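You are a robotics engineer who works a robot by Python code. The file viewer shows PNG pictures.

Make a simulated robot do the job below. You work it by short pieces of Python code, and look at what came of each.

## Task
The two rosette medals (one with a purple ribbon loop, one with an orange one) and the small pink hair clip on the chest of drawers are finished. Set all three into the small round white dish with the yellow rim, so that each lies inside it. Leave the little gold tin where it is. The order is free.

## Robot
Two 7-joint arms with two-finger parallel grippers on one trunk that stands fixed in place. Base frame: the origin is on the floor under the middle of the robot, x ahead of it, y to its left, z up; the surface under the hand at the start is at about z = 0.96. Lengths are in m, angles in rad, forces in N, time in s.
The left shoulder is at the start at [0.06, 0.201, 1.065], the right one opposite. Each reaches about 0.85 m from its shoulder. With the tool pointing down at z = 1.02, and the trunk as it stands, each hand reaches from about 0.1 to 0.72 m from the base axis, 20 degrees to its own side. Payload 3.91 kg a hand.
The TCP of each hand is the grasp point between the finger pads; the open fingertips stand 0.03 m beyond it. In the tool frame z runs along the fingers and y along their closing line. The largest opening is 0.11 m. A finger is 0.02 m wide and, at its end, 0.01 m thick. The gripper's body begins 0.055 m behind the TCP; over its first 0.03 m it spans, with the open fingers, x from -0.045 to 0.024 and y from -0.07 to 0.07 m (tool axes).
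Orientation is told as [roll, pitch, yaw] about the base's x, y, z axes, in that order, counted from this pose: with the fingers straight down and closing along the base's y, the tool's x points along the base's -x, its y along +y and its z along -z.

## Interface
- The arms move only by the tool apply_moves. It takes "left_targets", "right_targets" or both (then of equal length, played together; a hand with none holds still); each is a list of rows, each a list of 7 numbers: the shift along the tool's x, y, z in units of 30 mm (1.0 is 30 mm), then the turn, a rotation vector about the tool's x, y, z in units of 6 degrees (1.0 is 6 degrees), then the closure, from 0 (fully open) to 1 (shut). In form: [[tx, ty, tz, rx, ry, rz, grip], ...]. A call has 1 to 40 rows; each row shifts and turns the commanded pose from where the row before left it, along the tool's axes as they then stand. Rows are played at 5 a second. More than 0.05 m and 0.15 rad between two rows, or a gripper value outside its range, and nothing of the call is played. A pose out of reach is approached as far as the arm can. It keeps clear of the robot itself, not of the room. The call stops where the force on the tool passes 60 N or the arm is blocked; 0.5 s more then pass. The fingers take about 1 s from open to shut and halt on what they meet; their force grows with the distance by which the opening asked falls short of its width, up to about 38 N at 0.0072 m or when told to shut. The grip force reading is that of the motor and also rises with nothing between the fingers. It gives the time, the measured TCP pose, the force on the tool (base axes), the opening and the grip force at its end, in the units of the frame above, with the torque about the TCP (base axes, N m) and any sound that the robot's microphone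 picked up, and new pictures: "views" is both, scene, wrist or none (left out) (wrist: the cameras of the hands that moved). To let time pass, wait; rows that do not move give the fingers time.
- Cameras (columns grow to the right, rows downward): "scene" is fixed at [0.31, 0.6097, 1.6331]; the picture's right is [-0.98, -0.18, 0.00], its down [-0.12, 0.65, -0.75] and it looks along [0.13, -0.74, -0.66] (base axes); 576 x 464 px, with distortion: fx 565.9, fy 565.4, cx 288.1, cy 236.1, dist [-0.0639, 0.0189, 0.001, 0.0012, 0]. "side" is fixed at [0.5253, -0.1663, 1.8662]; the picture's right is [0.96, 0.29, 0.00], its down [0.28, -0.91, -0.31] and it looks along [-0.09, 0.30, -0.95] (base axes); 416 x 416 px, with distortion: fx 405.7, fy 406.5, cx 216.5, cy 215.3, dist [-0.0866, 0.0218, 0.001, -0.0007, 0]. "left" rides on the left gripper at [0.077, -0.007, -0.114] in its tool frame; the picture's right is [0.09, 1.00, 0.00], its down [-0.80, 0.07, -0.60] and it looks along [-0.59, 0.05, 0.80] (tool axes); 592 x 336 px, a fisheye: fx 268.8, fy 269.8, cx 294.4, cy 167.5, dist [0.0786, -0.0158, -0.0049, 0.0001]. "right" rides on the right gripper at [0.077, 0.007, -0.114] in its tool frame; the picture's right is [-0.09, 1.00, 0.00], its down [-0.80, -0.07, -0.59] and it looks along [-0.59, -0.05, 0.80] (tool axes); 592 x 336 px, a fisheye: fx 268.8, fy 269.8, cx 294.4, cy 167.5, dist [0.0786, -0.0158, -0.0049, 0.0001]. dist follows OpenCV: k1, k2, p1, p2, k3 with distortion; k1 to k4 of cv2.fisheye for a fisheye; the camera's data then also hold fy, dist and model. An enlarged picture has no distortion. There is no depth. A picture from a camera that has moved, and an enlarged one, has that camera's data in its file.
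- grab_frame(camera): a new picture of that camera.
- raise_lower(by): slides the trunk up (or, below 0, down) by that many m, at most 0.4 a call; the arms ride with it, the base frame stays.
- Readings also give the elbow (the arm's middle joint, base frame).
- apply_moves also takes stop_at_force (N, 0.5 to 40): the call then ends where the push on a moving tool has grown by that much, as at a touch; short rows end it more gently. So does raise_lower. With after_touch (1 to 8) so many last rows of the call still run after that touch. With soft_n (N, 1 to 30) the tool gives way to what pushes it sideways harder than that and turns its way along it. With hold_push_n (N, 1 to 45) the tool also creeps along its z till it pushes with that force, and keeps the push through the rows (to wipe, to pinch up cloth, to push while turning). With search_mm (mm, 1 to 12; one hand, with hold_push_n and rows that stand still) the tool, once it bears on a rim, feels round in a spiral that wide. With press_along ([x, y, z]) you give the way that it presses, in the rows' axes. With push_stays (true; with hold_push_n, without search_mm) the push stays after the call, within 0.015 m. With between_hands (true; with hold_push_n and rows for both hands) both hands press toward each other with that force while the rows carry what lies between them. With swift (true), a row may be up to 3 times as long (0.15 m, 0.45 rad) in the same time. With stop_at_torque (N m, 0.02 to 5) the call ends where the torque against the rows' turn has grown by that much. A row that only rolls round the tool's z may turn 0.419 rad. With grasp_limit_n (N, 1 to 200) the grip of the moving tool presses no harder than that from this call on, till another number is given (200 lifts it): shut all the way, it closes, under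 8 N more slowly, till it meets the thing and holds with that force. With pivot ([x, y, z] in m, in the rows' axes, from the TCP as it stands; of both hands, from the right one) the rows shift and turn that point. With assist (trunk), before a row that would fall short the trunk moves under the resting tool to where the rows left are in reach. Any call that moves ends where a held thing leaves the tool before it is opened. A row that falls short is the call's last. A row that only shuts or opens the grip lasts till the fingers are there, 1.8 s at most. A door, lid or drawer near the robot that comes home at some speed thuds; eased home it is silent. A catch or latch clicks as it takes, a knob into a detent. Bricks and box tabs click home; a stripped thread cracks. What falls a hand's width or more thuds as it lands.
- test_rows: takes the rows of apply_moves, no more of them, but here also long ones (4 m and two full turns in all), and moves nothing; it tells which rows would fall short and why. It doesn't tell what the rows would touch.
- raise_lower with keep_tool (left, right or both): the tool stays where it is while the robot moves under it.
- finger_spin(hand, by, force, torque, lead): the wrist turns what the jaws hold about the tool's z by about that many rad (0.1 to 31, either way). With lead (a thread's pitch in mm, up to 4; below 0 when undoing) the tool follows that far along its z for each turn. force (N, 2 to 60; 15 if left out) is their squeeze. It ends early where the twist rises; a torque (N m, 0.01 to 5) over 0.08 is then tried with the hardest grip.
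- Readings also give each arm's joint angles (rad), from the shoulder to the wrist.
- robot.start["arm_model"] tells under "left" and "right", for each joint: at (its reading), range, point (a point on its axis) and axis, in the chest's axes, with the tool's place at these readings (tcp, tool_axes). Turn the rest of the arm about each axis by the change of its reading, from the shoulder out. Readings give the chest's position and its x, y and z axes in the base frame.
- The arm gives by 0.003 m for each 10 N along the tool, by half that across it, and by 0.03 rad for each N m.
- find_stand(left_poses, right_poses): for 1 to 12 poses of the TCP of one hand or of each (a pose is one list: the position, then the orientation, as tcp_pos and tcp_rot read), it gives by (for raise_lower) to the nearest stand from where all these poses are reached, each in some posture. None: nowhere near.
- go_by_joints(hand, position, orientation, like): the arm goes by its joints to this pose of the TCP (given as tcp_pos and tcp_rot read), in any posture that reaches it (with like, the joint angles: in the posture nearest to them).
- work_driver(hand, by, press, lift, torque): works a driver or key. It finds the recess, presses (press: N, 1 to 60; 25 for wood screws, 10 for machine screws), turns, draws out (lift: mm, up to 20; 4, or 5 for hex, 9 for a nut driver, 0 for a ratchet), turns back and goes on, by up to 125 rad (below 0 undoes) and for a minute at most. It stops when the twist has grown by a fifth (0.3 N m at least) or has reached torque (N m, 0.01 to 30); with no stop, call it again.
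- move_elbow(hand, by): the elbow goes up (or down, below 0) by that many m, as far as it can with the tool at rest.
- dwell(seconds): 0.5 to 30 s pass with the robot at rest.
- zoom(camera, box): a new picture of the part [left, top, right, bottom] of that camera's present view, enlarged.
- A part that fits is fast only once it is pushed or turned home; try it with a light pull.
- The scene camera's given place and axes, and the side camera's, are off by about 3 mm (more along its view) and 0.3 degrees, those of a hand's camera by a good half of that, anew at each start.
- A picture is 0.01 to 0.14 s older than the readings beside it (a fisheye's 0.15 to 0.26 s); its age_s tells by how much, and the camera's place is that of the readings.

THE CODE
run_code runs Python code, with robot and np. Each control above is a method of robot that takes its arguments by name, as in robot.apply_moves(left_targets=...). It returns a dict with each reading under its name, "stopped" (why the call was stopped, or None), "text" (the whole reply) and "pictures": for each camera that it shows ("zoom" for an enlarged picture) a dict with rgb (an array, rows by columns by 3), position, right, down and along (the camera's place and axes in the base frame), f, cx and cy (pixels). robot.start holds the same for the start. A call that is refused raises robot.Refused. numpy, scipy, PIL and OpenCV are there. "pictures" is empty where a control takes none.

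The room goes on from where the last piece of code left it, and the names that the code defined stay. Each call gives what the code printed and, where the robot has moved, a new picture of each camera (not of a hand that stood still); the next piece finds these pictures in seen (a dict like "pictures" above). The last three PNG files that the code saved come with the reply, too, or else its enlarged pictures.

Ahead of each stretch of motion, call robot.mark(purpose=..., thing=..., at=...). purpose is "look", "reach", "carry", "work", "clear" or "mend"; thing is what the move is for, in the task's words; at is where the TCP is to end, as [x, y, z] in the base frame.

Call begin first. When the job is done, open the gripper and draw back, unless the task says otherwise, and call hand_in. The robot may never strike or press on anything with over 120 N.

Request:
begin()

```text
The code runs in /workdir/runs/start0.
t: 0.0
left_tcp_pos: [0.3182, 0.2024, 1.3005]
left_tcp_rot: [-0.001, 0.002, -0.001]
left_wrist_force: [0.7, 0.6, -0.2]
left_wrist_torque: [-0.01, -0.02, 0.01]
left_finger_gap: 0.1102
left_grasp_force: 0.1
left_joint angles: [-0.182, -0.014, 0.342, 1.335, -0.325, 1.979, 0.415]
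left_elbow: [0.0531, 0.3183, 1.3812]
right_tcp_pos: [0.3617, -0.1061, 1.2793]
right_tcp_rot: [0.0, 0.0, 0.0]
right_wrist_force: [0.3, 0.0, -0.7]
right_wrist_torque: [-0.01, -0.02, 0.03]
right_finger_gap: 0.1101
right_grasp_force: 0.1
right_joint angles: [-1.086, 0.232, -0.557, 1.267, -0.187, 1.852, 0.494]
right_elbow: [0.0993, -0.2485, 1.3987]
trunk travel left (down, up): [-0.509, 0.081]
chest position: [0.0006, 0.0015, 1.0645]
chest axes: [[1.0, 0.0, -0.001], [0.0, 1.0, -0.0003], [0.001, 0.0003, 1.0]]
at 0 s; pictures: scene, right, left, side
```

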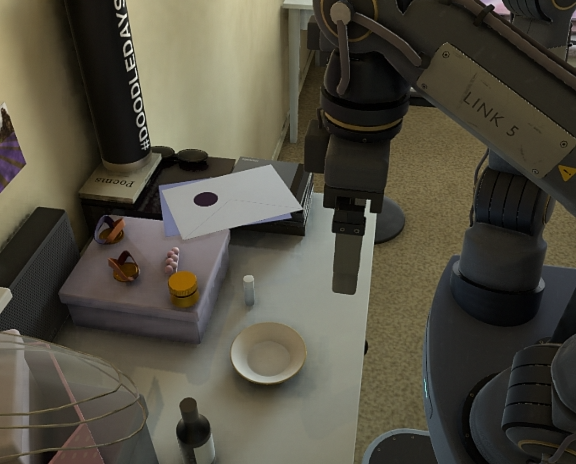

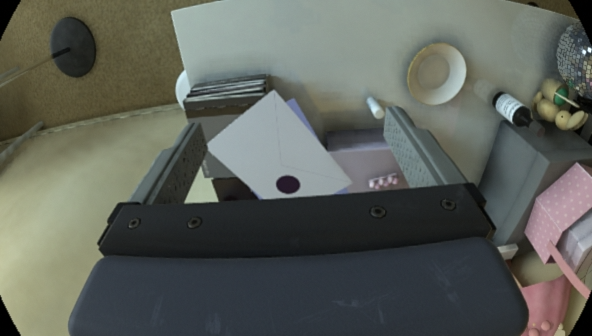

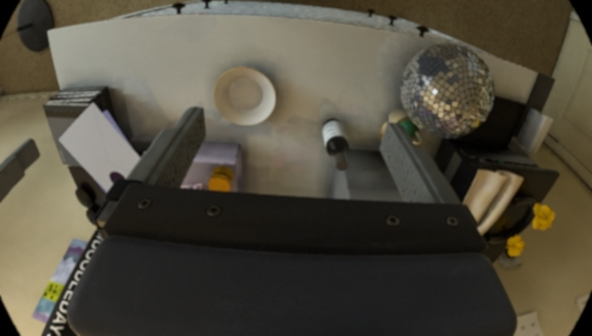

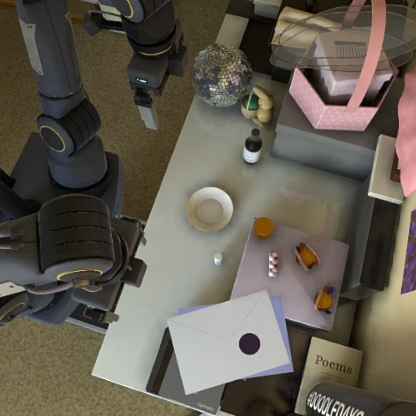

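```python
from PIL import Image
print(robot.start.keys())
print({k:{kk:vv for kk,vv in v.items() if kk!='rgb'} for k,v in robot.start['pictures'].items()})
z1=robot.zoom(camera='scene',box=[70,195,220,325])
z2=robot.zoom(camera='side',box=[240,210,350,320])
print(z1['text']);print(z2['text'])
for n,z in (('z1',z1),('z2',z2)):
    p=z['pictures']['zoom'];print({k:v for k,v in p.items() if k!='rgb'},p['rgb'].shape)
    Image.fromarray(p['rgb']).save(n+'.png')
```

```text
dict_keys(['stopped', 'text', 't', 'left_tcp_pos', 'left_tcp_rot', 'left_wrist_force', 'left_wrist_torque', 'left_finger_gap', 'left_grasp_force', 'left_joint angles', 'left_elbow', 'right_tcp_pos', 'right_tcp_rot', 'right_wrist_force', 'right_wrist_torque', 'right_finger_gap', 'right_grasp_force', 'right_joint angles', 'right_elbow', 'trunk travel left (down, up)', 'chest position', 'chest axes', 'pictures', 'arm_model'])
{'scene': {'position': array([0.31  , 0.6097, 1.6331]), 'right': array([-0.9844, -0.1761,  0.    ]), 'down': array([-0.1156,  0.6461, -0.7544]), 'along': array([ 0.1328, -0.7426, -0.6564]), 'f': 565.9, 'cx': 288.1, 'cy': 236.1, 'fy': 565.4, 'dist': array([-0.0639,  0.0189,  0.001 ,  0.0012,  0.    ]), 'model': 'radial', 'age_s': 0.11}, 'right': {'position': array([ 0.2856, -0.1014,  1.3934]), 'right': array([ 8.700e-02,  9.962e-01, -8.000e-04]), 'down': array([ 0.8012, -0.0695,  0.5944]), 'along': array([ 0.5921, -0.0524, -0.8043]), 'f': 268.8, 'cx': 294.4, 'cy': 167.5, 'fy': 269.8, 'dist': array([ 0.0786, -0.0158, -0.0049,  0.0001]), 'model': 'fisheye', 'age_s': 0.189}, 'left': {'position': array([0.2421, 0.197 , 1.4159]), 'right': array([-0.0873,  0.9962, -0.0014]), 'down': array([0.8013, 0.071 , 0.5941]), 'along': array([ 0.592 ,  0.0507, -0.8044]), 'f': 268.8, 'cx': 294.4, 'cy': 167.5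, 'fy': 269.8, 'dist': array([ 0.0786, -0.0158, -0.0049,  0.0001]), 'model': 'fisheye', 'age_s': 0.187}, 'side': {'position': array([ 0.5253, -0.1663,  1.8662]), 'right': array([0.957 , 0.2902, 0.    ]), 'down': array([ 0.2755, -0.9086, -0.3138]), 'along': array([-0.0911,  0.3003, -0.9495]), 'f': 405.7, 'cx': 216.5, 'cy': 215.3, 'fy': 406.5, 'dist': array([-0.0866,  0.0218,  0.001 , -0.0007,  0.    ]), 'model': 'radial', 'age_s': 0.115}}
3.50 times; it has an f, cx and cy of its own
3.71 times; it has an f, cx and cy of its own
{'position': array([0.31  , 0.6097, 1.6331]), 'right': array([-0.9844, -0.1761,  0.    ]), 'down': array([-0.1156,  0.6461, -0.7544]), 'along': array([ 0.1328, -0.7426, -0.6564]), 'f': 1982.0, 'cx': 793.8, 'cy': 145.8, 'age_s': 0.11} (461, 576, 3)
{'position': array([ 0.5253, -0.1663,  1.8662]), 'right': array([0.957 , 0.2902, 0.    ]), 'down': array([ 0.2755, -0.9086, -0.3138]), 'along': array([-0.0911,  0.3003, -0.9495]), 'f': 1506.0, 'cx': -87.3, 'cy': 21.0, 'age_s': 0.115} (416, 416, 3)
at 0 s; pictures: z1.png, z2.png
```

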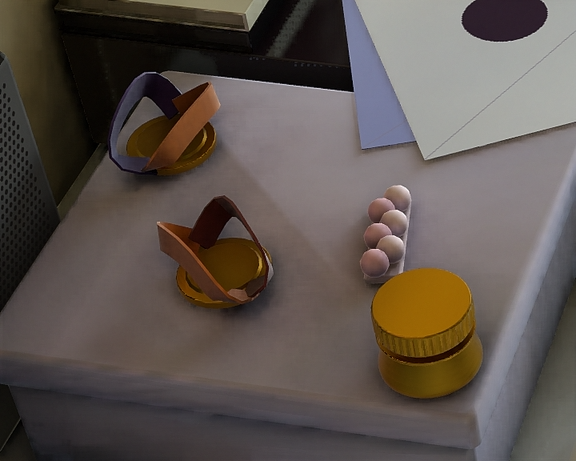

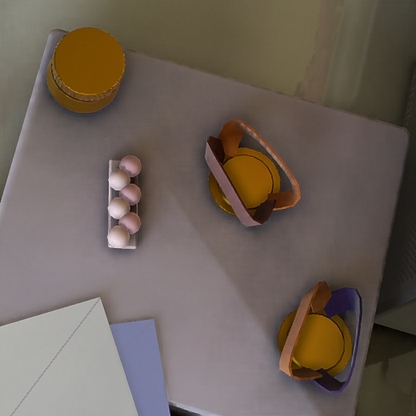

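```python
import cv2
def Z(cam,box,name=None,scale=1):
    p=robot.zoom(camera=cam,box=box)['pictures']['zoom']
    if name:
        im=Image.fromarray(p['rgb'])
        if scale!=1: im=im.resize((im.width*scale,im.height*scale),Image.BICUBIC)
        im.save(name+'.png')
    return p
def ray(p,u,v):
    m=p.get('model')
    if m=='fisheye':
        K=np.array([[p['f'],0,p['cx']],[0,p['fy'],p['cy']],[0,0,1]])
        x,y=cv2.fisheye.undistortPoints(np.array([[[u,v]]],float),K,np.array(p['dist'],float))[0,0]
    elif m=='radial':
        K=np.array([[p['f'],0,p['cx']],[0,p['fy'],p['cy']],[0,0,1]])
        x,y=cv2.undistortPoints(np.array([[[u,v]]],float),K,np.array(p['dist'],float))[0,0]
    else:
        x,y=(u-p['cx'])/p['f'],(v-p['cy'])/p['f']
    d=x*np.array(p['right'])+y*np.array(p['down'])+np.array(p['along'])
    return np.array(p['position']),d/np.linalg.norm(d)
def tri(*obs):
    A=np.zeros((3,3));b=np.zeros(3);R=[]
    for p,u,v in obs:
        o,d=ray(p,u,v);M=np.eye(3)-np.outer(d,d);A+=M;b+=M@o;R.append((o,M))
    X=np.linalg.solve(A,b)
    return X.round(4),[round(float(np.linalg.norm(M@(X-o))),4) for o,M in R]
def onz(p,u,v,z):
    o,d=ray(p,u,v);return (o+d*(z-o[2])/d[2]).round(4)
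def proj(p,X):
    X=np.atleast_2d(X)-p['position']
    c=np.stack([X@p['right'],X@p['down'],X@p['along']],1)
    m=p.get('model')
    if m is None: return np.stack([p['f']*c[:,0]/c[:,2]+p['cx'],p['f']*c[:,1]/c[:,2]+p['cy']],1)
    K=np.array([[p['f'],0,p['cx']],[0,p['fy'],p['cy']],[0,0,1]])
    if m=='fisheye': return cv2.fisheye.projectPoints(c[None],np.zeros(3),np.zeros(3),K,np.array(p['dist'],float))[0][0]
    return cv2.projectPoints(c,np.zeros(3),np.zeros(3),K,np.array(p['dist'],float))[0][:,0]
P1=z1['pictures']['zoom'];P2=z2['pictures']['zoom']
print('tin top',tri((P1,423,303),(P2,89,60)))
print('ball near',tri((P1,375,262),(P2,130,166)))
print('ball far',tri((P1,397,197),(P2,119,237)))
print('medal O',tri((P1,225,268),(P2,247,180)))
print('medal P',tri((P1,171,140),(P2,318,342)))
print('env corner',tri((P1,425,160),(P2,100,297)))
print('env2 corner',tri((P1,361,149),(P2,154,319)))
sO=Z('scene',[85,235,165,300],'a')
sP=Z('scene',[70,200,150,265],'b')
sC=Z('scene',[135,235,215,310],'c')
```

```text
tin top (array([0.5501, 0.0924, 1.0707]), [0.0016, 0.0016])
ball near (array([0.5889, 0.0481, 1.044 ]), [0.002, 0.002])
ball far (array([0.5928, 0.0077, 1.0443]), [0.0019, 0.0019])
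medal O (array([0.6528, 0.0599, 1.0408]), [0.0012, 0.0012])
medal P (array([ 0.7098, -0.0155,  1.0397]), [0.0014, 0.0014])
env corner (array([ 0.5918, -0.0258,  1.0371]), [0.002, 0.002])
env2 corner (array([ 0.6231, -0.0286,  1.0364]), [0.0022, 0.0022])
at 0 s; pictures: a.png, b.png, c.png
```

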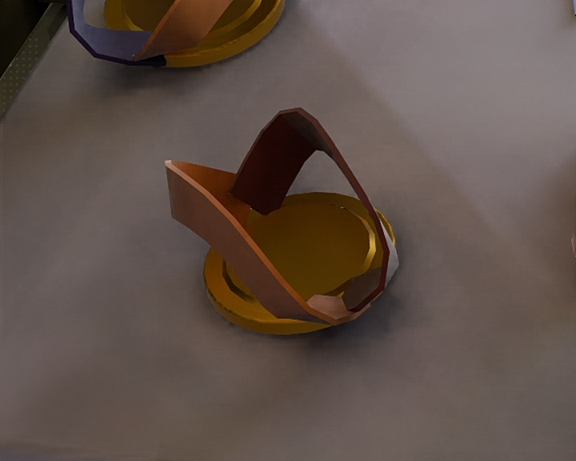

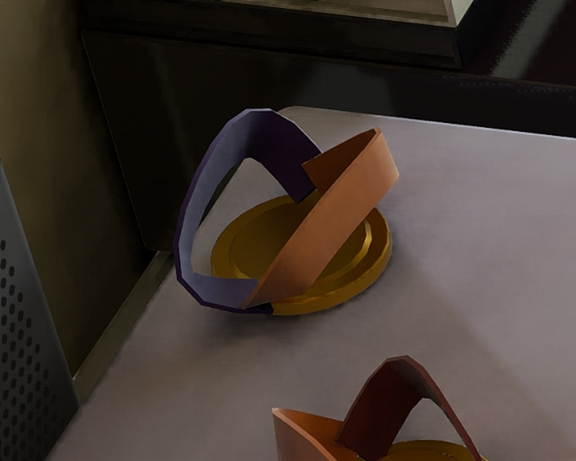

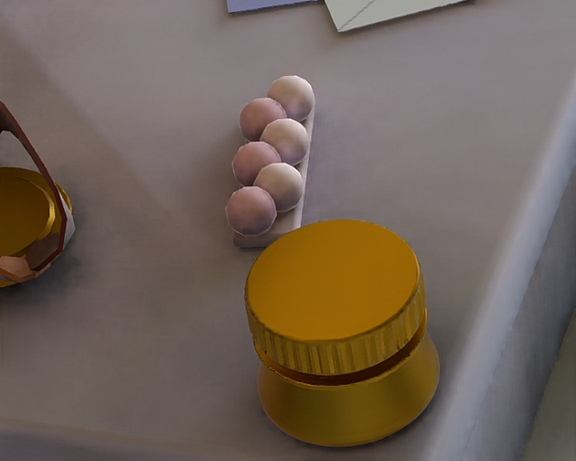

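```python
tO=Z('side',[275,225,337,287],'a',2)
tP=Z('side',[294,268,356,330],'b',2)
tC=Z('side',[238,215,308,285],'c',2)
```

```text
at 0 s; pictures: a.png, b.png, c.png
```

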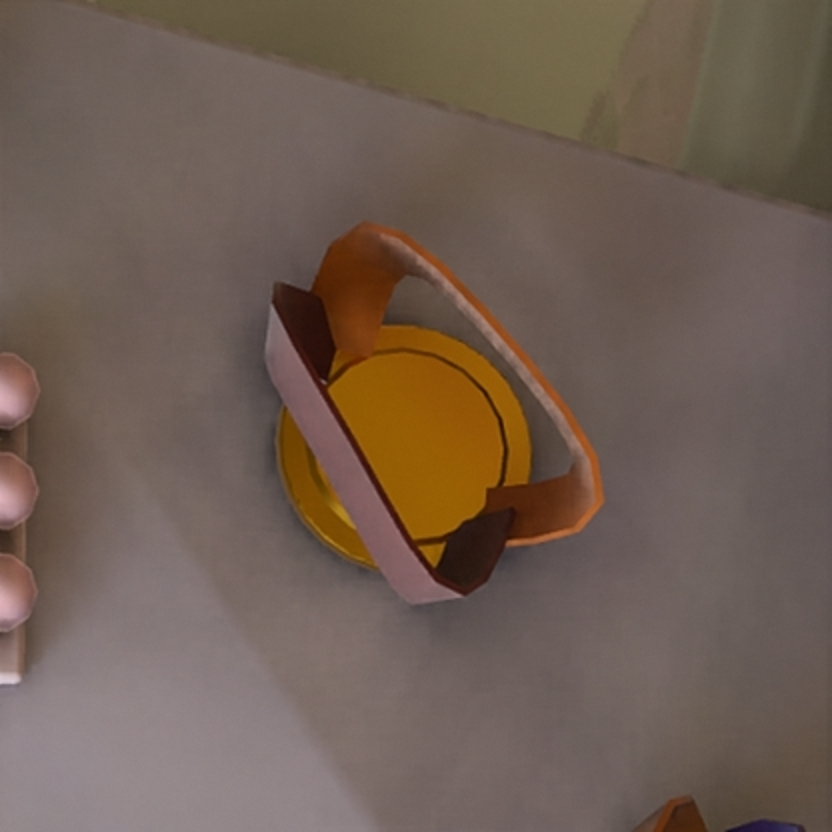

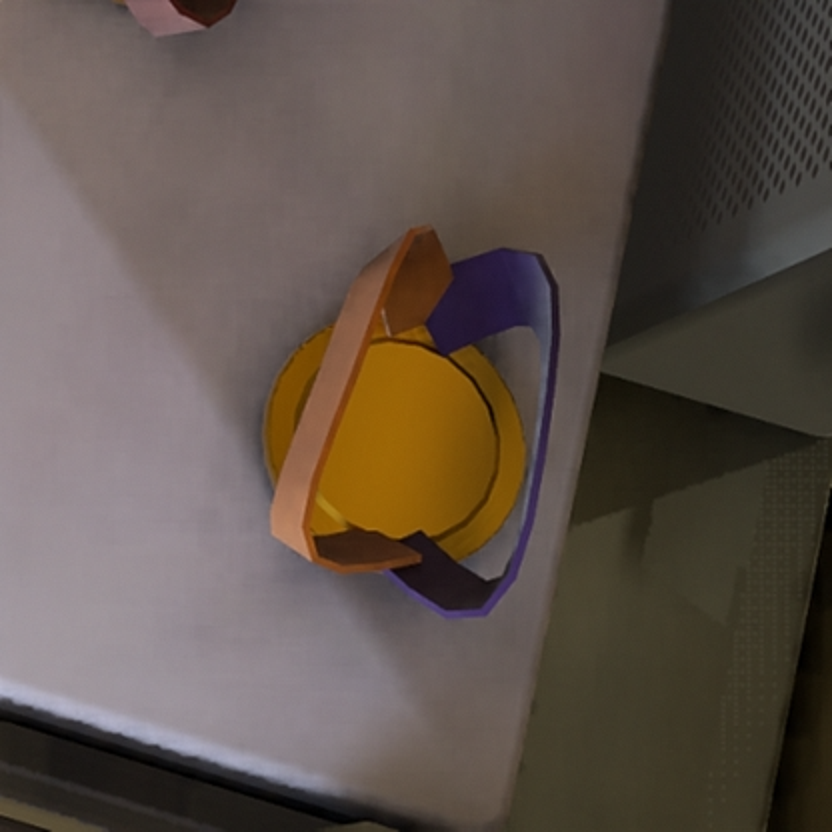

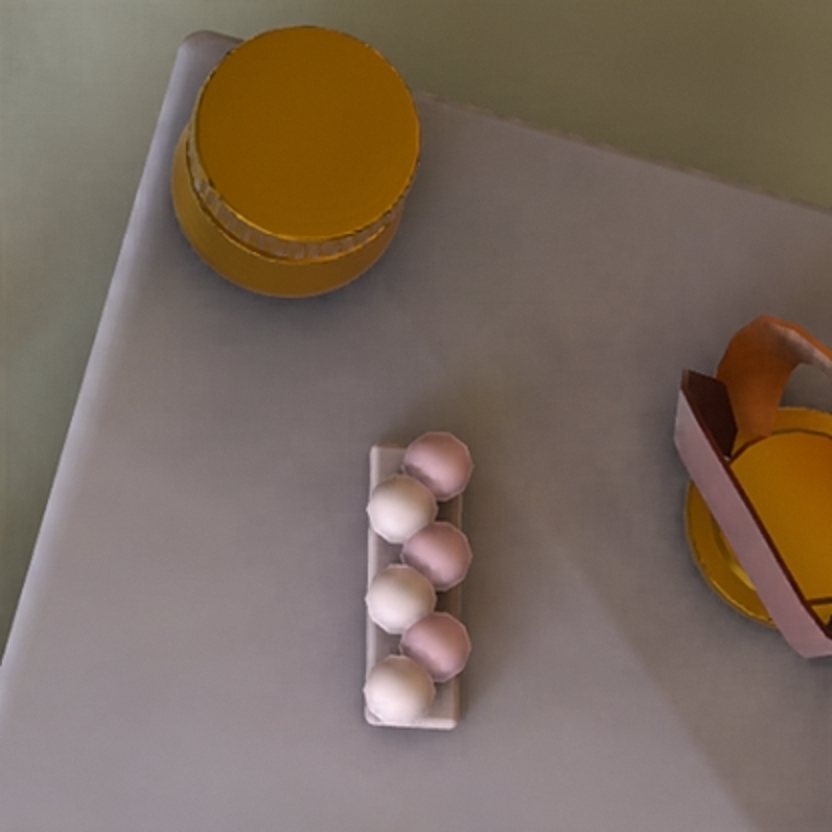

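```python
sD=Z('scene',[215,305,325,395],'a')
tD=Z('side',[175,175,245,245],'b',2)
tW=Z('side',[200,150,416,416],'c',2)
```

```text
at 0 s; pictures: a.png, b.png, c.png
```

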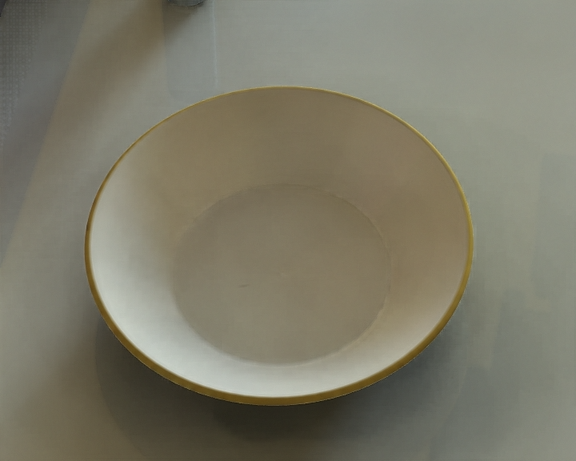

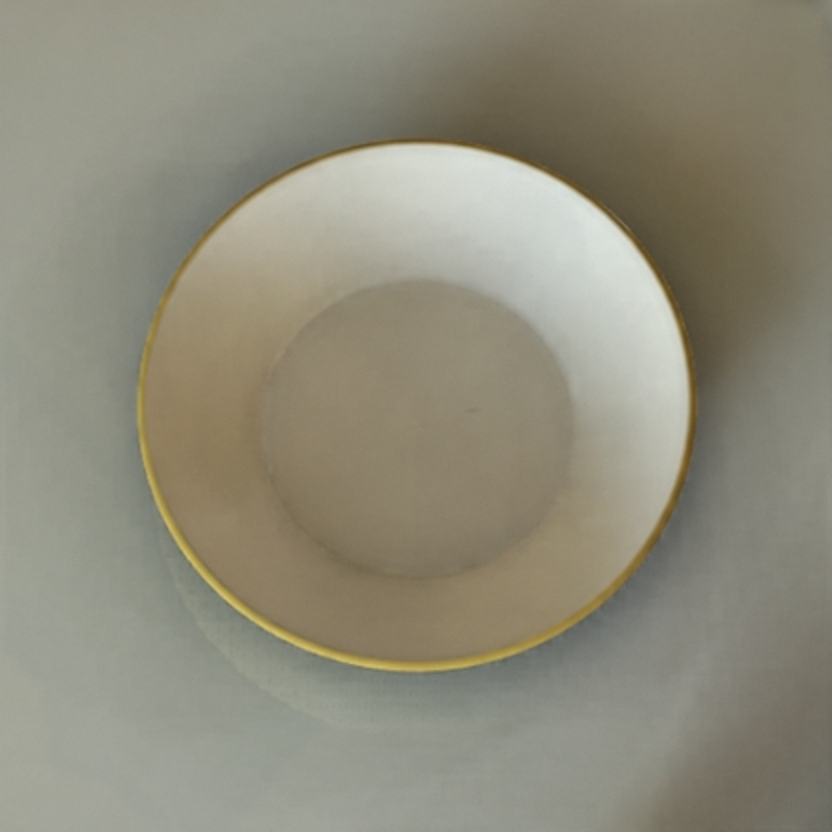

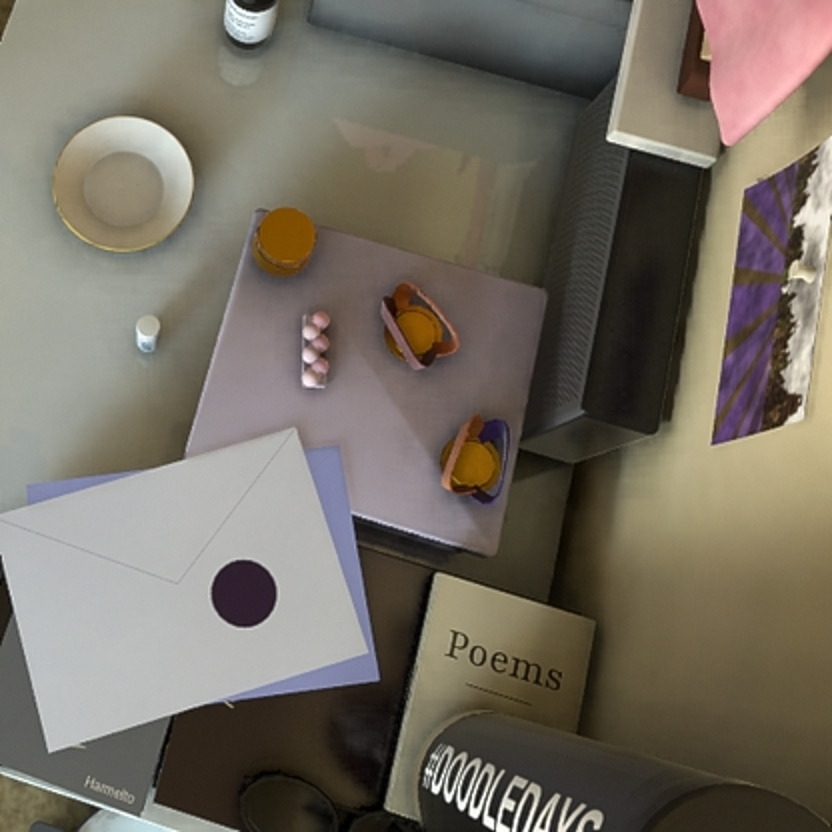

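```python
def h(p,U,V): return (p,U/2-.25,V/2-.25)
print('dish rim c',tri((sD,279,245),h(tD,417,405)))
print('dish floor c',tri((sD,281,274),h(tD,417,428)))
print('mark',tri((sD,243,286),h(tD,473,410)))
def circ(p,pts,z):
    X=np.array([onz(p,u,v,z)[:2] for u,v in pts])
    A=np.c_[2*X,np.ones(len(X))];s=np.linalg.lstsq(A,(X**2).sum(1),rcond=None)[0]
    r=np.sqrt(s[2]+s[0]**2+s[1]**2);return s[:2].round(4),round(r,4),np.std(np.linalg.norm(X-s[:2],axis=1)).round(4)
H=lambda L:[(u/2-.25,v/2-.25) for u,v in L]
for z in (0.975,0.98,0.985,0.99):
    print(z,circ(sD,[(85,245),(474,248),(283,86),(277,405)],z),circ(tD,H([(138,405),(696,402),(420,139),(417,672)]),z))
for z in (0.96,0.965,0.97):
    print(z,circ(sD,[(172,270),(390,270),(283,184),(280,364)],z),circ(tD,H([(261,428),(574,426),(420,279),(417,578)]),z))
for z in (1.032,1.036,1.04):
    print('O',z,circ(sO,[(204,265),(397,243),(320,193),(270,323)],z),circ(tO,H([(279,440),(532,445),(400,324),(340,548)]),z))
    print('P',z,circ(sP,[(211,258),(392,235),(280,196),(310,302)],z),circ(tP,H([(266,430),(526,445),(320,328),(470,553)]),z))
print('clip base corners',tri((sC,234,235),h(tC,463,446)), [onz(*h(tC,u,v),1.037) for u,v in [(371,446),(463,446),(458,724),(365,722)]])
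print('O orange top corner',tri((sO,167,161),h(tO,602,497)))
print('O red top',tri((sO,290,109),h(tO,465,595)))
print('P orange top',tri((sP,378,129),h(tP,313,562)))
print('P purple top',tri((sP,258,109),h(tP,487,614)))
print('box corners',[onz(*h(tW,u,v),1.033) for u,v in [(256,209),(547,290),(495,555),(186,455)]])
print('box far corner',tri((sP,288,107),h(tW,495,555)))
S=robot.start['pictures']
a=Z('scene',[0,0,250,350],'a',2)
b=Z('side',[280,0,416,200],'b',2)
Image.fromarray(S['side']['rgb']).resize((1248,1248),Image.BICUBIC).save('c.png')
print(robot.start['arm_model'])
```

```text
dish rim c (array([0.4236, 0.1248, 0.9797]), [0.002, 0.002])
dish floor c (array([0.4234, 0.1247, 0.9662]), [0.002, 0.002])
mark (array([0.4329, 0.1312, 0.967 ]), [0.002, 0.002])
0.975 (array([0.4266, 0.1193]), np.float64(0.0552), np.float64(0.0003)) (array([0.4208, 0.1267]), np.float64(0.055), np.float64(0.0003))
0.98 (array([0.4257, 0.123 ]), np.float64(0.0548), np.float64(0.0003)) (array([0.4214, 0.1251]), np.float64(0.0547), np.float64(0.0003))
0.985 (array([0.4248, 0.1267]), np.float64(0.0544), np.float64(0.0003)) (array([0.422 , 0.1234]), np.float64(0.0544), np.float64(0.0003))
0.99 (array([0.424 , 0.1304]), np.float64(0.054), np.float64(0.0003)) (array([0.4226, 0.1218]), np.float64(0.054), np.float64(0.0003))
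0.96 (array([0.4266, 0.1199]), np.float64(0.0313), np.float64(0.0001)) (array([0.4207, 0.1264]), np.float64(0.0313), np.float64(0.0001))
0.965 (array([0.4257, 0.1235]), np.float64(0.0311), np.float64(0.0001)) (array([0.4213, 0.1248]), np.float64(0.0311), np.float64(0.0002))
0.97 (array([0.4248, 0.1271]), np.float64(0.0309), np.float64(0.0001)) (array([0.4219, 0.1231]), np.float64(0.0309), np.float64(0.0002))
O 1.032 (array([0.6588, 0.0531]), np.float64(0.0201), np.float64(0.0002)) (array([0.652 , 0.0605]), np.float64(0.02), np.float64(0.0001))
P 1.032 (array([ 0.716, -0.023]), np.float64(0.0204), np.float64(0.0)) (array([ 0.7084, -0.0148]), np.float64(0.0201), np.float64(0.0001))
O 1.036 (array([0.6564, 0.0569]), np.float64(0.02), np.float64(0.0002)) (array([0.6513, 0.0595]), np.float64(0.0199), np.float64(0.0001))
P 1.036 (array([ 0.7133, -0.0188]), np.float64(0.0203), np.float64(0.0)) (array([ 0.7075, -0.0156]), np.float64(0.02), np.float64(0.0))
O 1.04 (array([0.6542, 0.0605]), np.float64(0.0199), np.float64(0.0002)) (array([0.6508, 0.0584]), np.float64(0.0198), np.float64(0.0001))
P 1.04 (array([ 0.7106, -0.0146]), np.float64(0.0201), np.float64(0.0)) (array([ 0.7067, -0.0163]), np.float64(0.02), np.float64(0.0001))
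clip base corners (array([0.5924, 0.0538, 1.0403]), [0.0016, 0.0016]) [array([0.5755, 0.0494, 1.037 ]), array([0.5911, 0.0542, 1.037 ]), array([0.6024, 0.0058, 1.037 ]), array([0.5868, 0.0015, 1.037 ])]
O orange top corner (array([0.6803, 0.0552, 1.0585]), [0.0019, 0.0019])
O red top (array([0.6629, 0.0341, 1.0573]), [0.001, 0.001])
P orange top (array([ 0.6971, -0.0399,  1.0559]), [0.0021, 0.0021])
P purple top (array([ 0.7245, -0.0396,  1.058 ]), [0.0034, 0.0034])
box corners [array([0.5238, 0.1159, 1.033 ]), array([0.734 , 0.1175, 1.033 ]), array([ 0.7356, -0.0682,  1.033 ]), array([ 0.5244, -0.0649,  1.033 ])]
box far corner (array([ 0.7367, -0.0678,  1.0347]), [0.0015, 0.0015])
{'left': {'at': [-0.18082, -0.01484, 0.34139, 1.33535, -0.32446, 1.9799, 0.41556], 'range': [[-2.25147, 2.25147], [-1.46608, 2.05949], [-2.56563, 2.56563], [0.03491, 2.6529], [-2.86234, 2.86234], [-2.00713, 2.00713], [-3.00197, 3.00197]], 'point': [[0.059, 0.146, -0.1509], [0.0589, 0.2011, 0.0003], [0.0573, 0.2361, 0.0955], [0.0537, 0.3177, 0.3175], [0.1374, 0.2807, 0.3573], [0.3154, 0.2022, 0.4419], [0.3155, 0.2022, 0.3719]], 'axis': [[-0.001, 0.3426, 0.9395], [0.1801, 0.9242, -0.3369], [0.0155, -0.3451, -0.9385], [0.499, 0.816, -0.2918], [-0.839, 0.3705, -0.3987], [0.4037, 0.9149, 0.0006], [-0.0011, -0.0002, 1.0]], 'slides': [False, False, False, False, False, False, False], 'tcp': [0.3156, 0.2022, 0.2369], 'tool_axes': [[-1.0, -0.0001, -0.0011], [-0.0001, 1.0, 0.0002], [0.0011, 0.0002, -1.0]]}, 'right': {'at': [-1.08594, 0.23213, -0.55641, 1.26676, -0.1864, 1.85179, 0.4941], 'range': [[-2.25147, 2.25147], [-1.46608, 2.05949], [-2.56563, 2.56563], [0.03491, 2.6529], [-2.86234, 2.86234], [-2.00713, 2.00713], [-3.00197, 3.00197]], 'point': [[0.059, -0.1465, -0.1509], [0.0589, -0.2017, 0.0002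], [0.0697, -0.2162, 0.1], [0.0948, -0.25, 0.3328], [0.1791, -0.2045, 0.3607], [0.3584, -0.1078, 0.42], [0.3586, -0.1077, 0.35]], 'axis': [[0.001, 0.3432, -0.9393], [-0.8849, 0.4377, 0.159], [0.1062, -0.1429, 0.984], [-0.512, 0.8405, 0.1772], [0.8451, 0.4559, 0.2793], [-0.4746, 0.8802, -0.0008], [0.0021, 0.0003, -1.0]], 'slides': [False, False, False, False, False, False, False], 'tcp': [0.3589, -0.1077, 0.215], 'tool_axes': [[-1.0, -0.0005, -0.0021], [-0.0005, 1.0, 0.0003], [0.0021, 0.0003, -1.0]]}}
at 0 s; pictures: a.png, b.png, c.png
```

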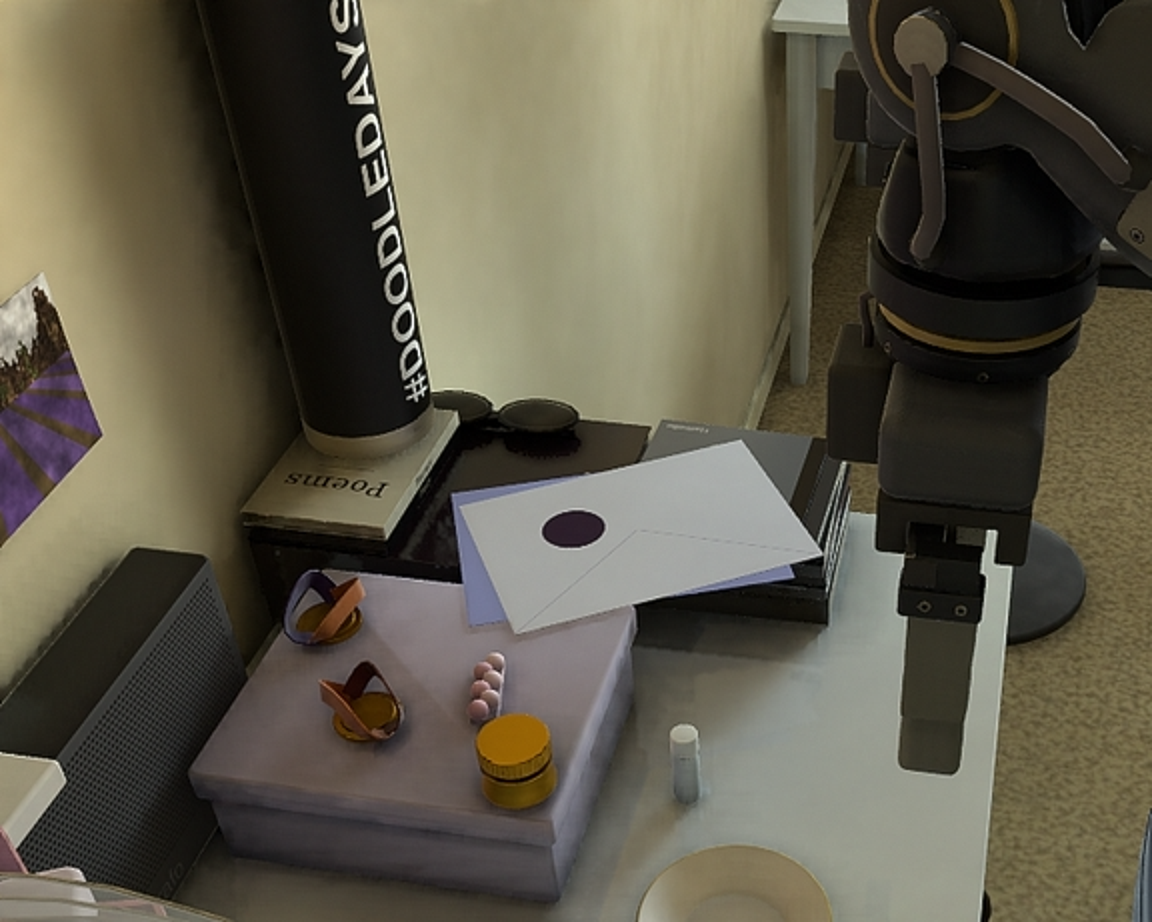

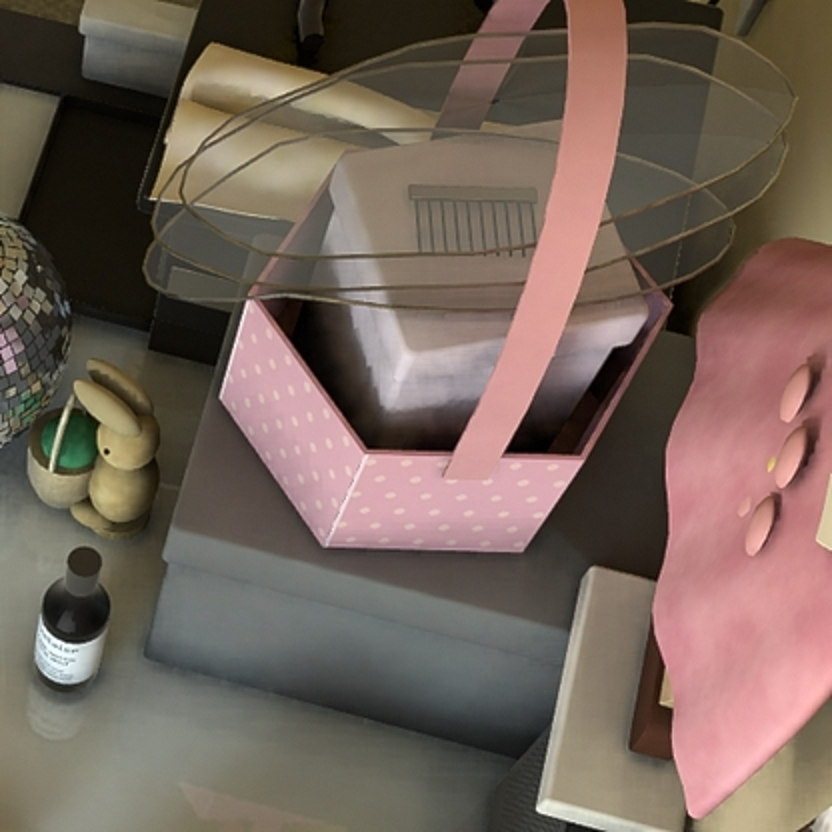

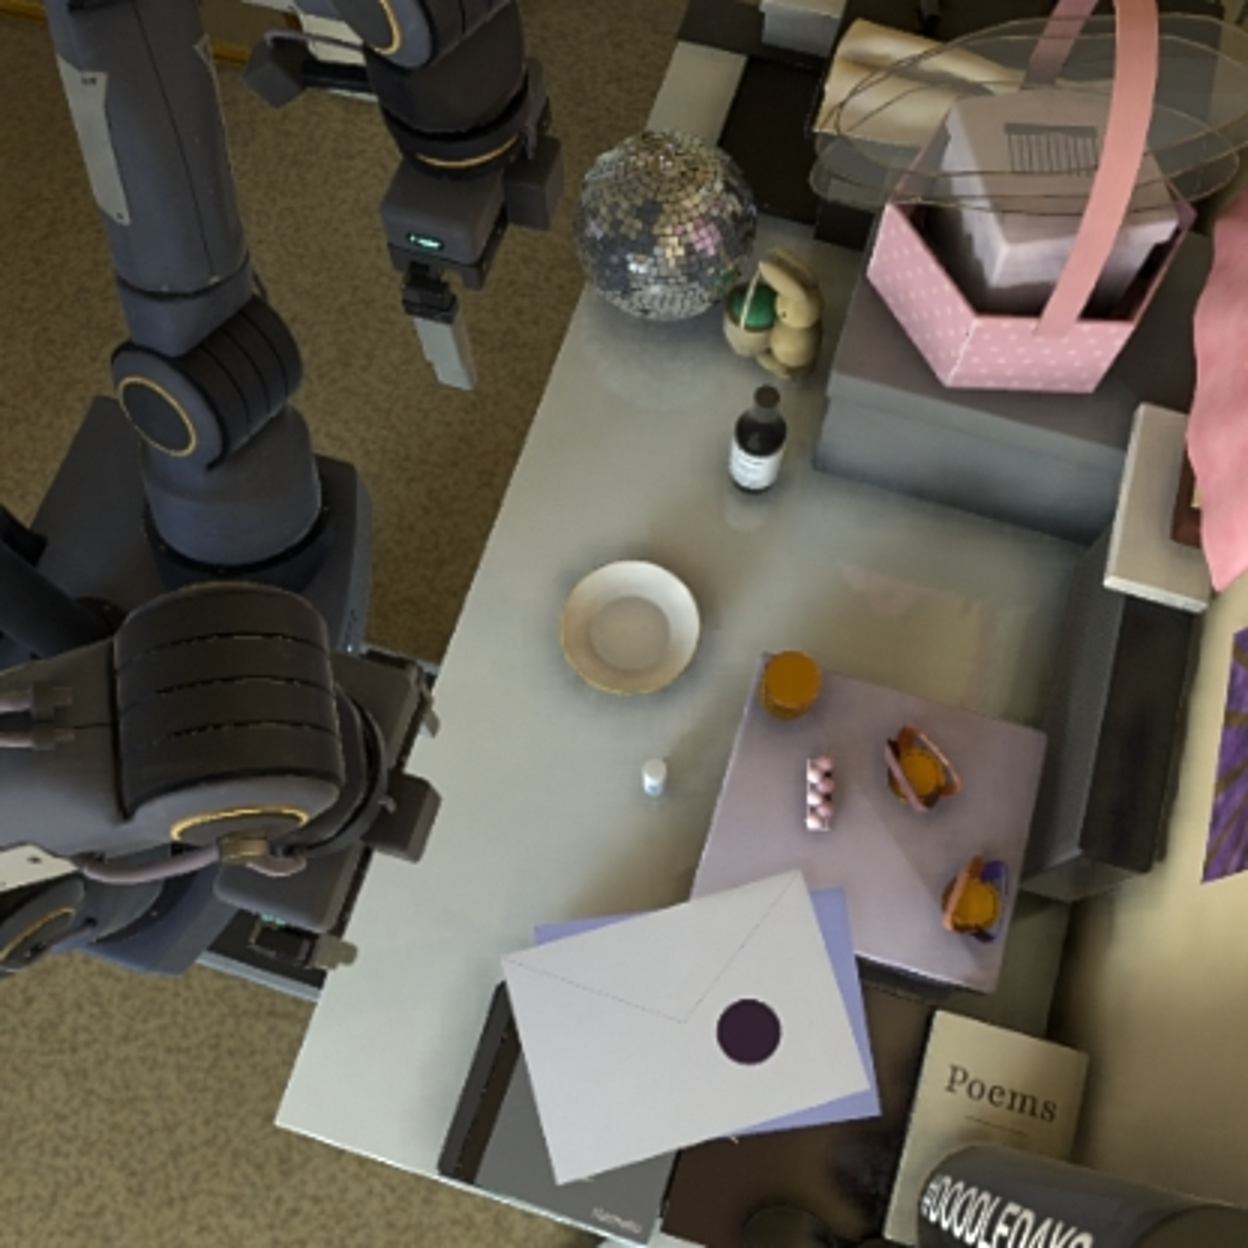

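```python
sA=a; tB=b
print('speaker top front corner',tri(h(sA,207,556),h(tW,582,413)))
print('speaker top back corner',tri(h(sA,130,548),h(tW,660,435)))
print('white slab corner',tri(h(sA,60,763),h(tW,610,133)))
print('poems corner',tri(h(sA,384,527),h(tW,436,573)),tri(h(sA,244,511),h(tW,595,621)))
print('lipbalm top',tri(h(sA,684,733),h(tW,148,326)))
print('bottle top',tri((S['scene'],188,404),(S['side'],767/3,396/3)))
def crop(p,box,name,s=4,g=0.7):
    im=(255*(p['rgb']/255.)**g).astype(np.uint8)
    im=Image.fromarray(im).crop(box);im.resize((im.width*s,im.height*s),Image.BICUBIC).save(name+'.png')
crop(sO,(150,90,410,350),'a');crop(sP,(160,80,420,340),'b')
```

```text
speaker top front corner (array([0.7517, 0.0211, 1.113 ]), [0.0024, 0.0024])
speaker top back corner (array([0.7996, 0.0217, 1.1126]), [0.0023, 0.0023])
white slab corner (array([0.731 , 0.2002, 1.1301]), [0.0025, 0.0025])
poems corner (array([ 0.6992, -0.0915,  1.057 ]), [0.0032, 0.0032]) (array([ 0.7989, -0.0913,  1.0571]), [0.0016, 0.0016])
lipbalm top (array([0.4756, 0.0167, 1.0138]), [0.0022, 0.0022])
bottle top (array([0.4782, 0.2885, 1.0867]), [0.0014, 0.0014])
at 0 s; pictures: a.png, b.png
```

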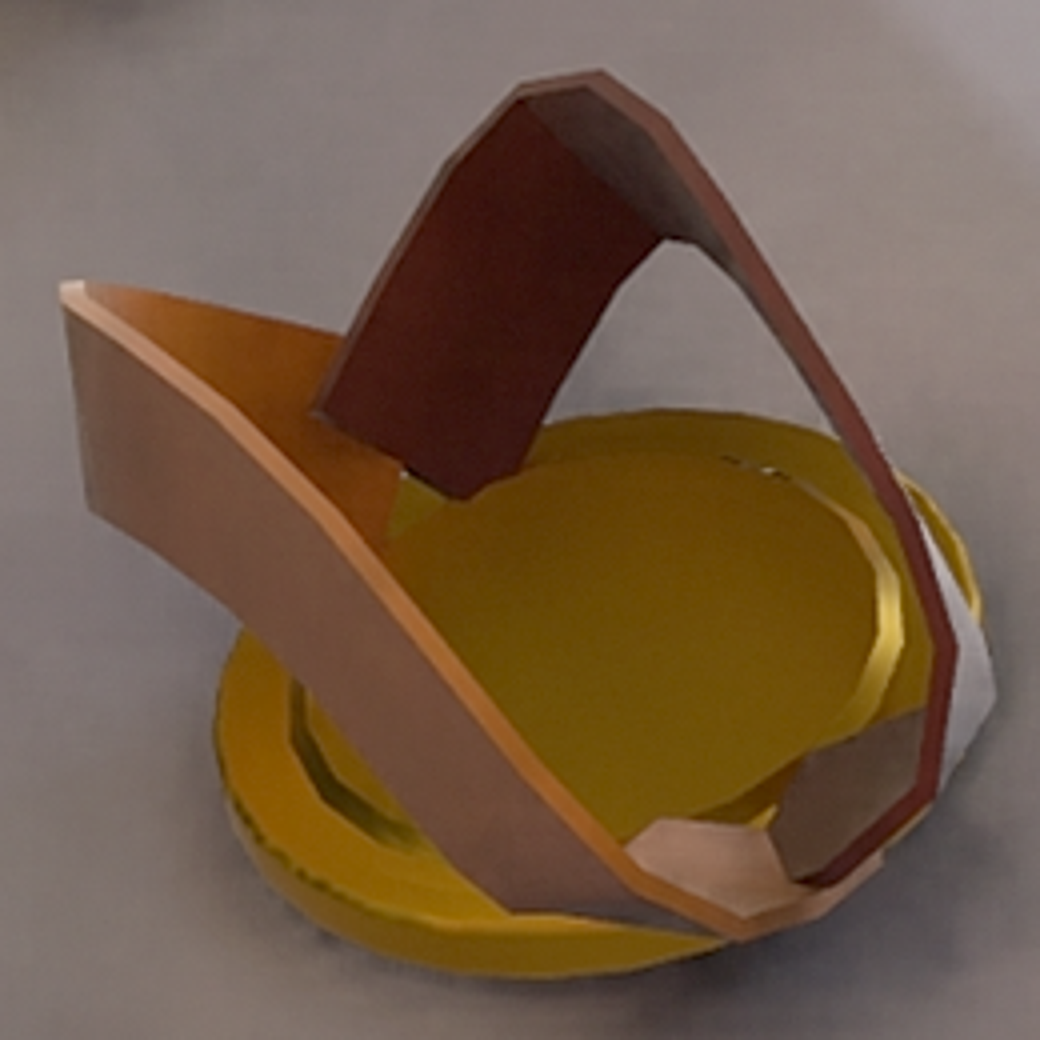

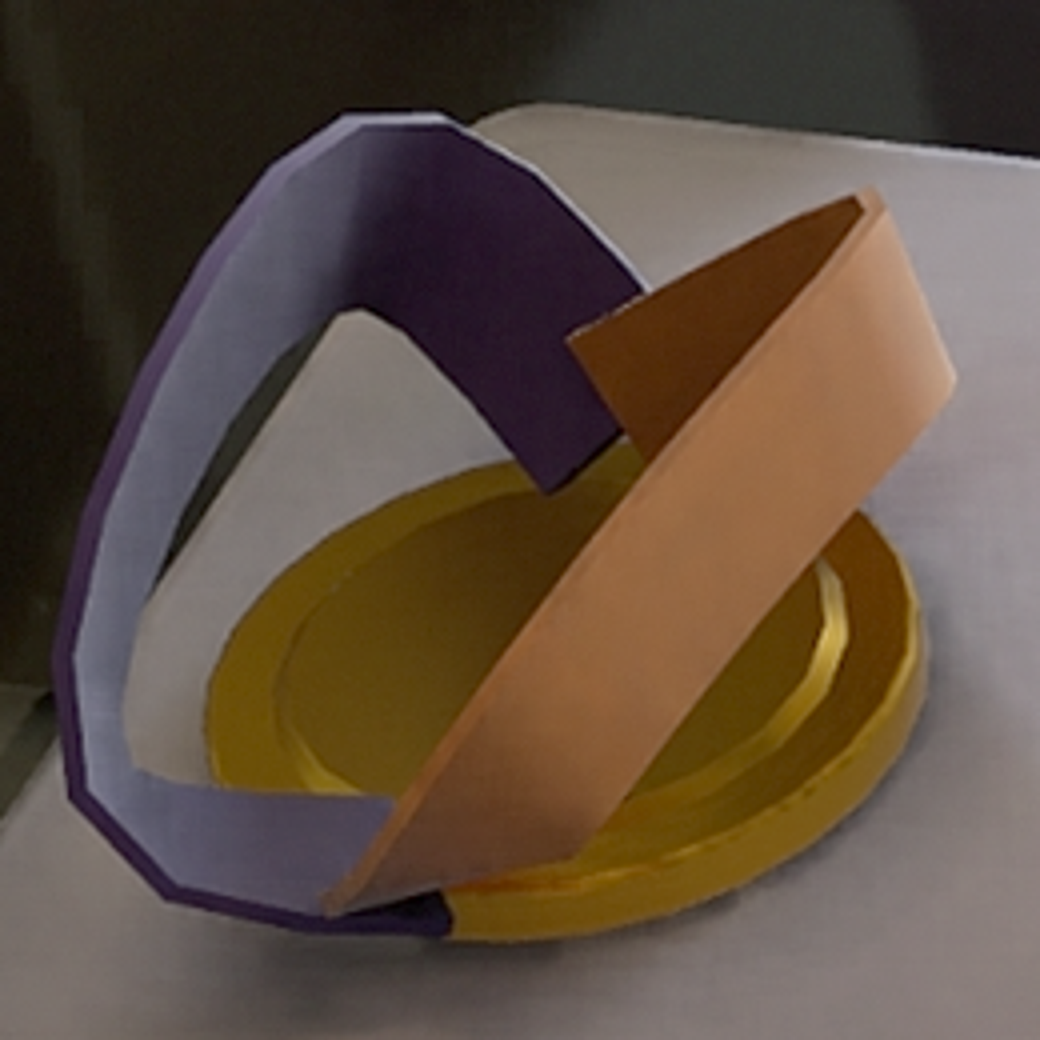

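```python
from scipy.spatial.transform import Rotation as Rot, Slerp
cP=lambda U,V:(sP,160+U/4-.375,80+V/4-.375)
cO=lambda U,V:(sO,150+U/4-.375,90+V/4-.375)
CP=np.array([0.7093,-0.0160,1.0345]);CO=np.array([0.6528,0.0592,1.0345])
print('purple');
for s,t in [((650,290),(390,573)),((535,170),(420,600)),((440,115),(450,617)),((348,117),(485,614)),((275,170),(515,580)),((60,650),(557,330)),((72,795),(557,290)),((165,893),(541,255)),((310,928),(503,250)),((445,932),(452,265)),((550,493),(420,533)),((570,340),(420,562)),((870,192),(313,562)),((330,910),(420,228)),((955,380),(273,530)),((555,650),(395,440))]:
    X,e=tri(cP(*s),h(tP,*t));print(((X-CP)*1000).round(1),e[0])
print('orange')
for s,t in [((70,290),(601,500)),((740,930),(362,222)),((630,880),(400,232)),((820,908),(330,243)),((595,75),(440,585)),((520,88),(467,594)),((315,412),(513,510)),((930,797),(276,285)),((945,645),(272,300)),((660,820),(372,357)),((600,630),(405,445))]:
    X,e=tri(cO(*s),h(tO,*t));print(((X-CO)*1000).round(1),e[0])
R0=np.array([[-1,0,0],[0,1,0],[0,0,-1.]])
def Rm(rpy): return Rot.from_euler('xyz',rpy).as_matrix()@R0
d=np.radians
print(Rm([0,d(-25),0]))
for name,pose in [('clip',[0.5907,0.028,1.067,0,0,d(-77)]),('O along',[0.653,0.059,1.07,0,0,d(51)]),('O along t',[0.653,0.059,1.07,0,d(-15),d(51)]),('O across',[0.653,0.059,1.07,0,0,d(-39)]),('O across t',[0.648,0.063,1.07,0,d(-10),d(-39)]),('P15',[0.705,-0.016,1.07,0,d(-15),0]),('P20',[0.703,-0.016,1.07,0,d(-20),0]),('P25',[0.70,-0.016,1.07,0,d(-25),0])]:
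    print(name,robot.find_stand(left_poses=[pose])['text'])
```

```text
purple
[  1.1 -20.9  15. ] 0.0026
[  6.5 -23.8  20.6] 0.0041
[ 11.5 -25.   22.9] 0.0048
[ 16.2 -23.2  23.6] 0.0048
[ 18.7 -17.3  24. ] 0.0041
[16.6 21.1 20.8] 0.0026
[15.4 27.6 16. ] 0.0014
[10.7 31.9 13.5] 0.0005
[ 4.3 31.  11.3] 0.0017
[-1.8 27.2  8.5] 0.0013
[  5.9 -12.5   6. ] 0.0022
[  5.3 -17.8  13.2] 0.0023
[-12.1 -23.9  21.8] 0.0023
[-4.1 32.1 14.3] 0.0038
[-17.  -19.6  12.1] 0.0022
[-0.3  0.4  5.8] 0.0026
orange
[27.7 -4.3 23.3] 0.002
[-19.   28.8  17.1] 0.0006
[-13.3  28.3  19.2] 0.0006
[-22.2  24.9  15.3] 0.0001
[  6.8 -24.6  23.9] 0.0019
[ 11.2 -24.4  22.4] 0.0019
[17.  -7.1 13.6] 0.0023
[-27.   16.4  15.7] 0.0021
[-27.6  12.   22.6] 0.0023
[-8.7 12.2  6.6] 0.002
[-0.5 -0.2  7.1] 0.0021
[[-0.90630779  0.          0.42261826]
 [ 0.          1.          0.        ]
 [-0.42261826  0.         -0.90630779]]
clip by: 0.0
O along by: None
O along t by: None
O across by: None
O across t by: 0.0
P15 by: None
P20 by: None
P25 by: None
at 0 s; pictures: scene, side
```

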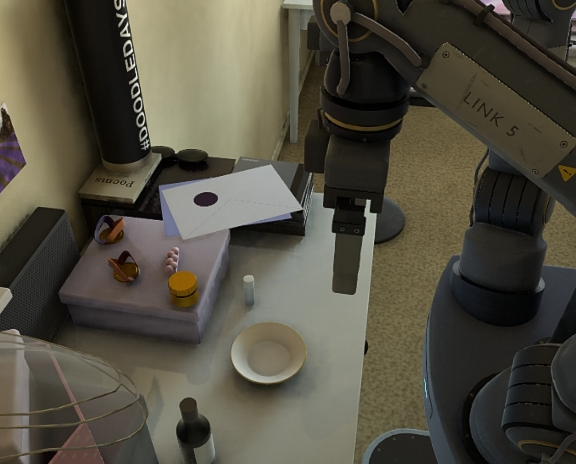

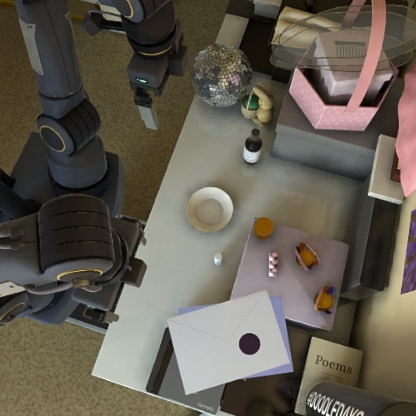

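```python
AM=robot.start['arm_model'];CH=np.array(robot.start['chest position'])
def fk(hand,q,dz=0):
    m=AM[hand];R=np.eye(3);t=np.zeros(3);pts=[]
    for i in range(7):
        p=np.array(m['point'][i]);a=np.array(m['axis'][i]);a=a/np.linalg.norm(a)
        pts.append(R@p+t+CH+[0,0,dz])
        Ri=Rot.from_rotvec(a*(q[i]-m['at'][i])).as_matrix()
        t=t+R@(p-Ri@p);R=R@Ri
    return R@np.array(m['tcp'])+t+CH+[0,0,dz],R@np.array(m['tool_axes']).T,np.array(pts)
for e in (0.035,0.2,0.4,0.6):
    q=list(AM['left']['at']);q[3]=e;_,_,p=fk('left',q);print(e,np.linalg.norm(p[5]-p[1]))
def tippose(tip,tilt,yaw):
    rpy=[0,d(-tilt),d(yaw)];R=Rm(rpy);return np.array(tip)-0.03*R[:,2],R,rpy
for hand,sh in (('left',[0.06,0.201,1.065]),('right',[0.06,-0.201,1.065])):
  for name,tip,yaws in (('P',CP+[0,0.003,0.008],(0,)),('O',CO+[0,0,0.006],(51,-39))):
    for yaw in yaws:
      for tilt in (0,10,20,25,30,35,40):
        p,R,rpy=tippose(tip,tilt,yaw)
        r=robot.find_stand(**{hand+'_poses':[list(map(float,p))+list(map(float,rpy))]})
        print(hand,name,yaw,tilt,round(np.linalg.norm(p-0.205*R[:,2]-sh),3),r['text'])
```

```text
0.035 0.6498279365695092
0.2 0.6466952278705904
0.4 0.6370142657095009
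0.6 0.6209795868297276
left P 0 0 0.716 by: None
left P 0 10 0.678 by: None
left P 0 20 0.639 by: None
left P 0 25 0.62 by: None
left P 0 30 0.601 by: 0.0
left P 0 35 0.583 by: 0.0
left P 0 40 0.565 by: 0.0
left O 51 0 0.645 by: None
left O 51 10 0.628 by: None
left O 51 20 0.612 by: 0.0
left O 51 25 0.604 by: 0.0
left O 51 30 0.596 by: 0.0
left O 51 35 0.589 by: 0.0
left O 51 40 0.582 by: 0.0
left O -39 0 0.645 by: None
left O -39 10 0.609 by: 0.0
left O -39 20 0.573 by: 0.0
left O -39 25 0.555 by: 0.0
left O -39 30 0.537 by: 0.0
left O -39 35 0.519 by: 0.0
left O -39 40 0.502 by: 0.0
right P 0 0 0.709 by: None
right P 0 10 0.67 by: None
right P 0 20 0.631 by: None
right P 0 25 0.612 by: 0.0
right P 0 30 0.592 by: 0.0
right P 0 35 0.574 by: 0.0
right P 0 40 0.555 by: 0.0
right O 51 0 0.681 by: None
right O 51 10 0.645 by: None
right O 51 20 0.61 by: 0.0
right O 51 25 0.592 by: 0.0
right O 51 30 0.574 by: 0.0
right O 51 35 0.557 by: 0.0
right O 51 40 0.541 by: 0.0
right O -39 0 0.681 by: None
right O -39 10 0.663 by: None
right O -39 20 0.645 by: None
right O -39 25 0.637 by: None
right O -39 30 0.629 by: None
right O -39 35 0.621 by: None
right O -39 40 0.614 by: 0.0
at 0 s; pictures: scene, side
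```

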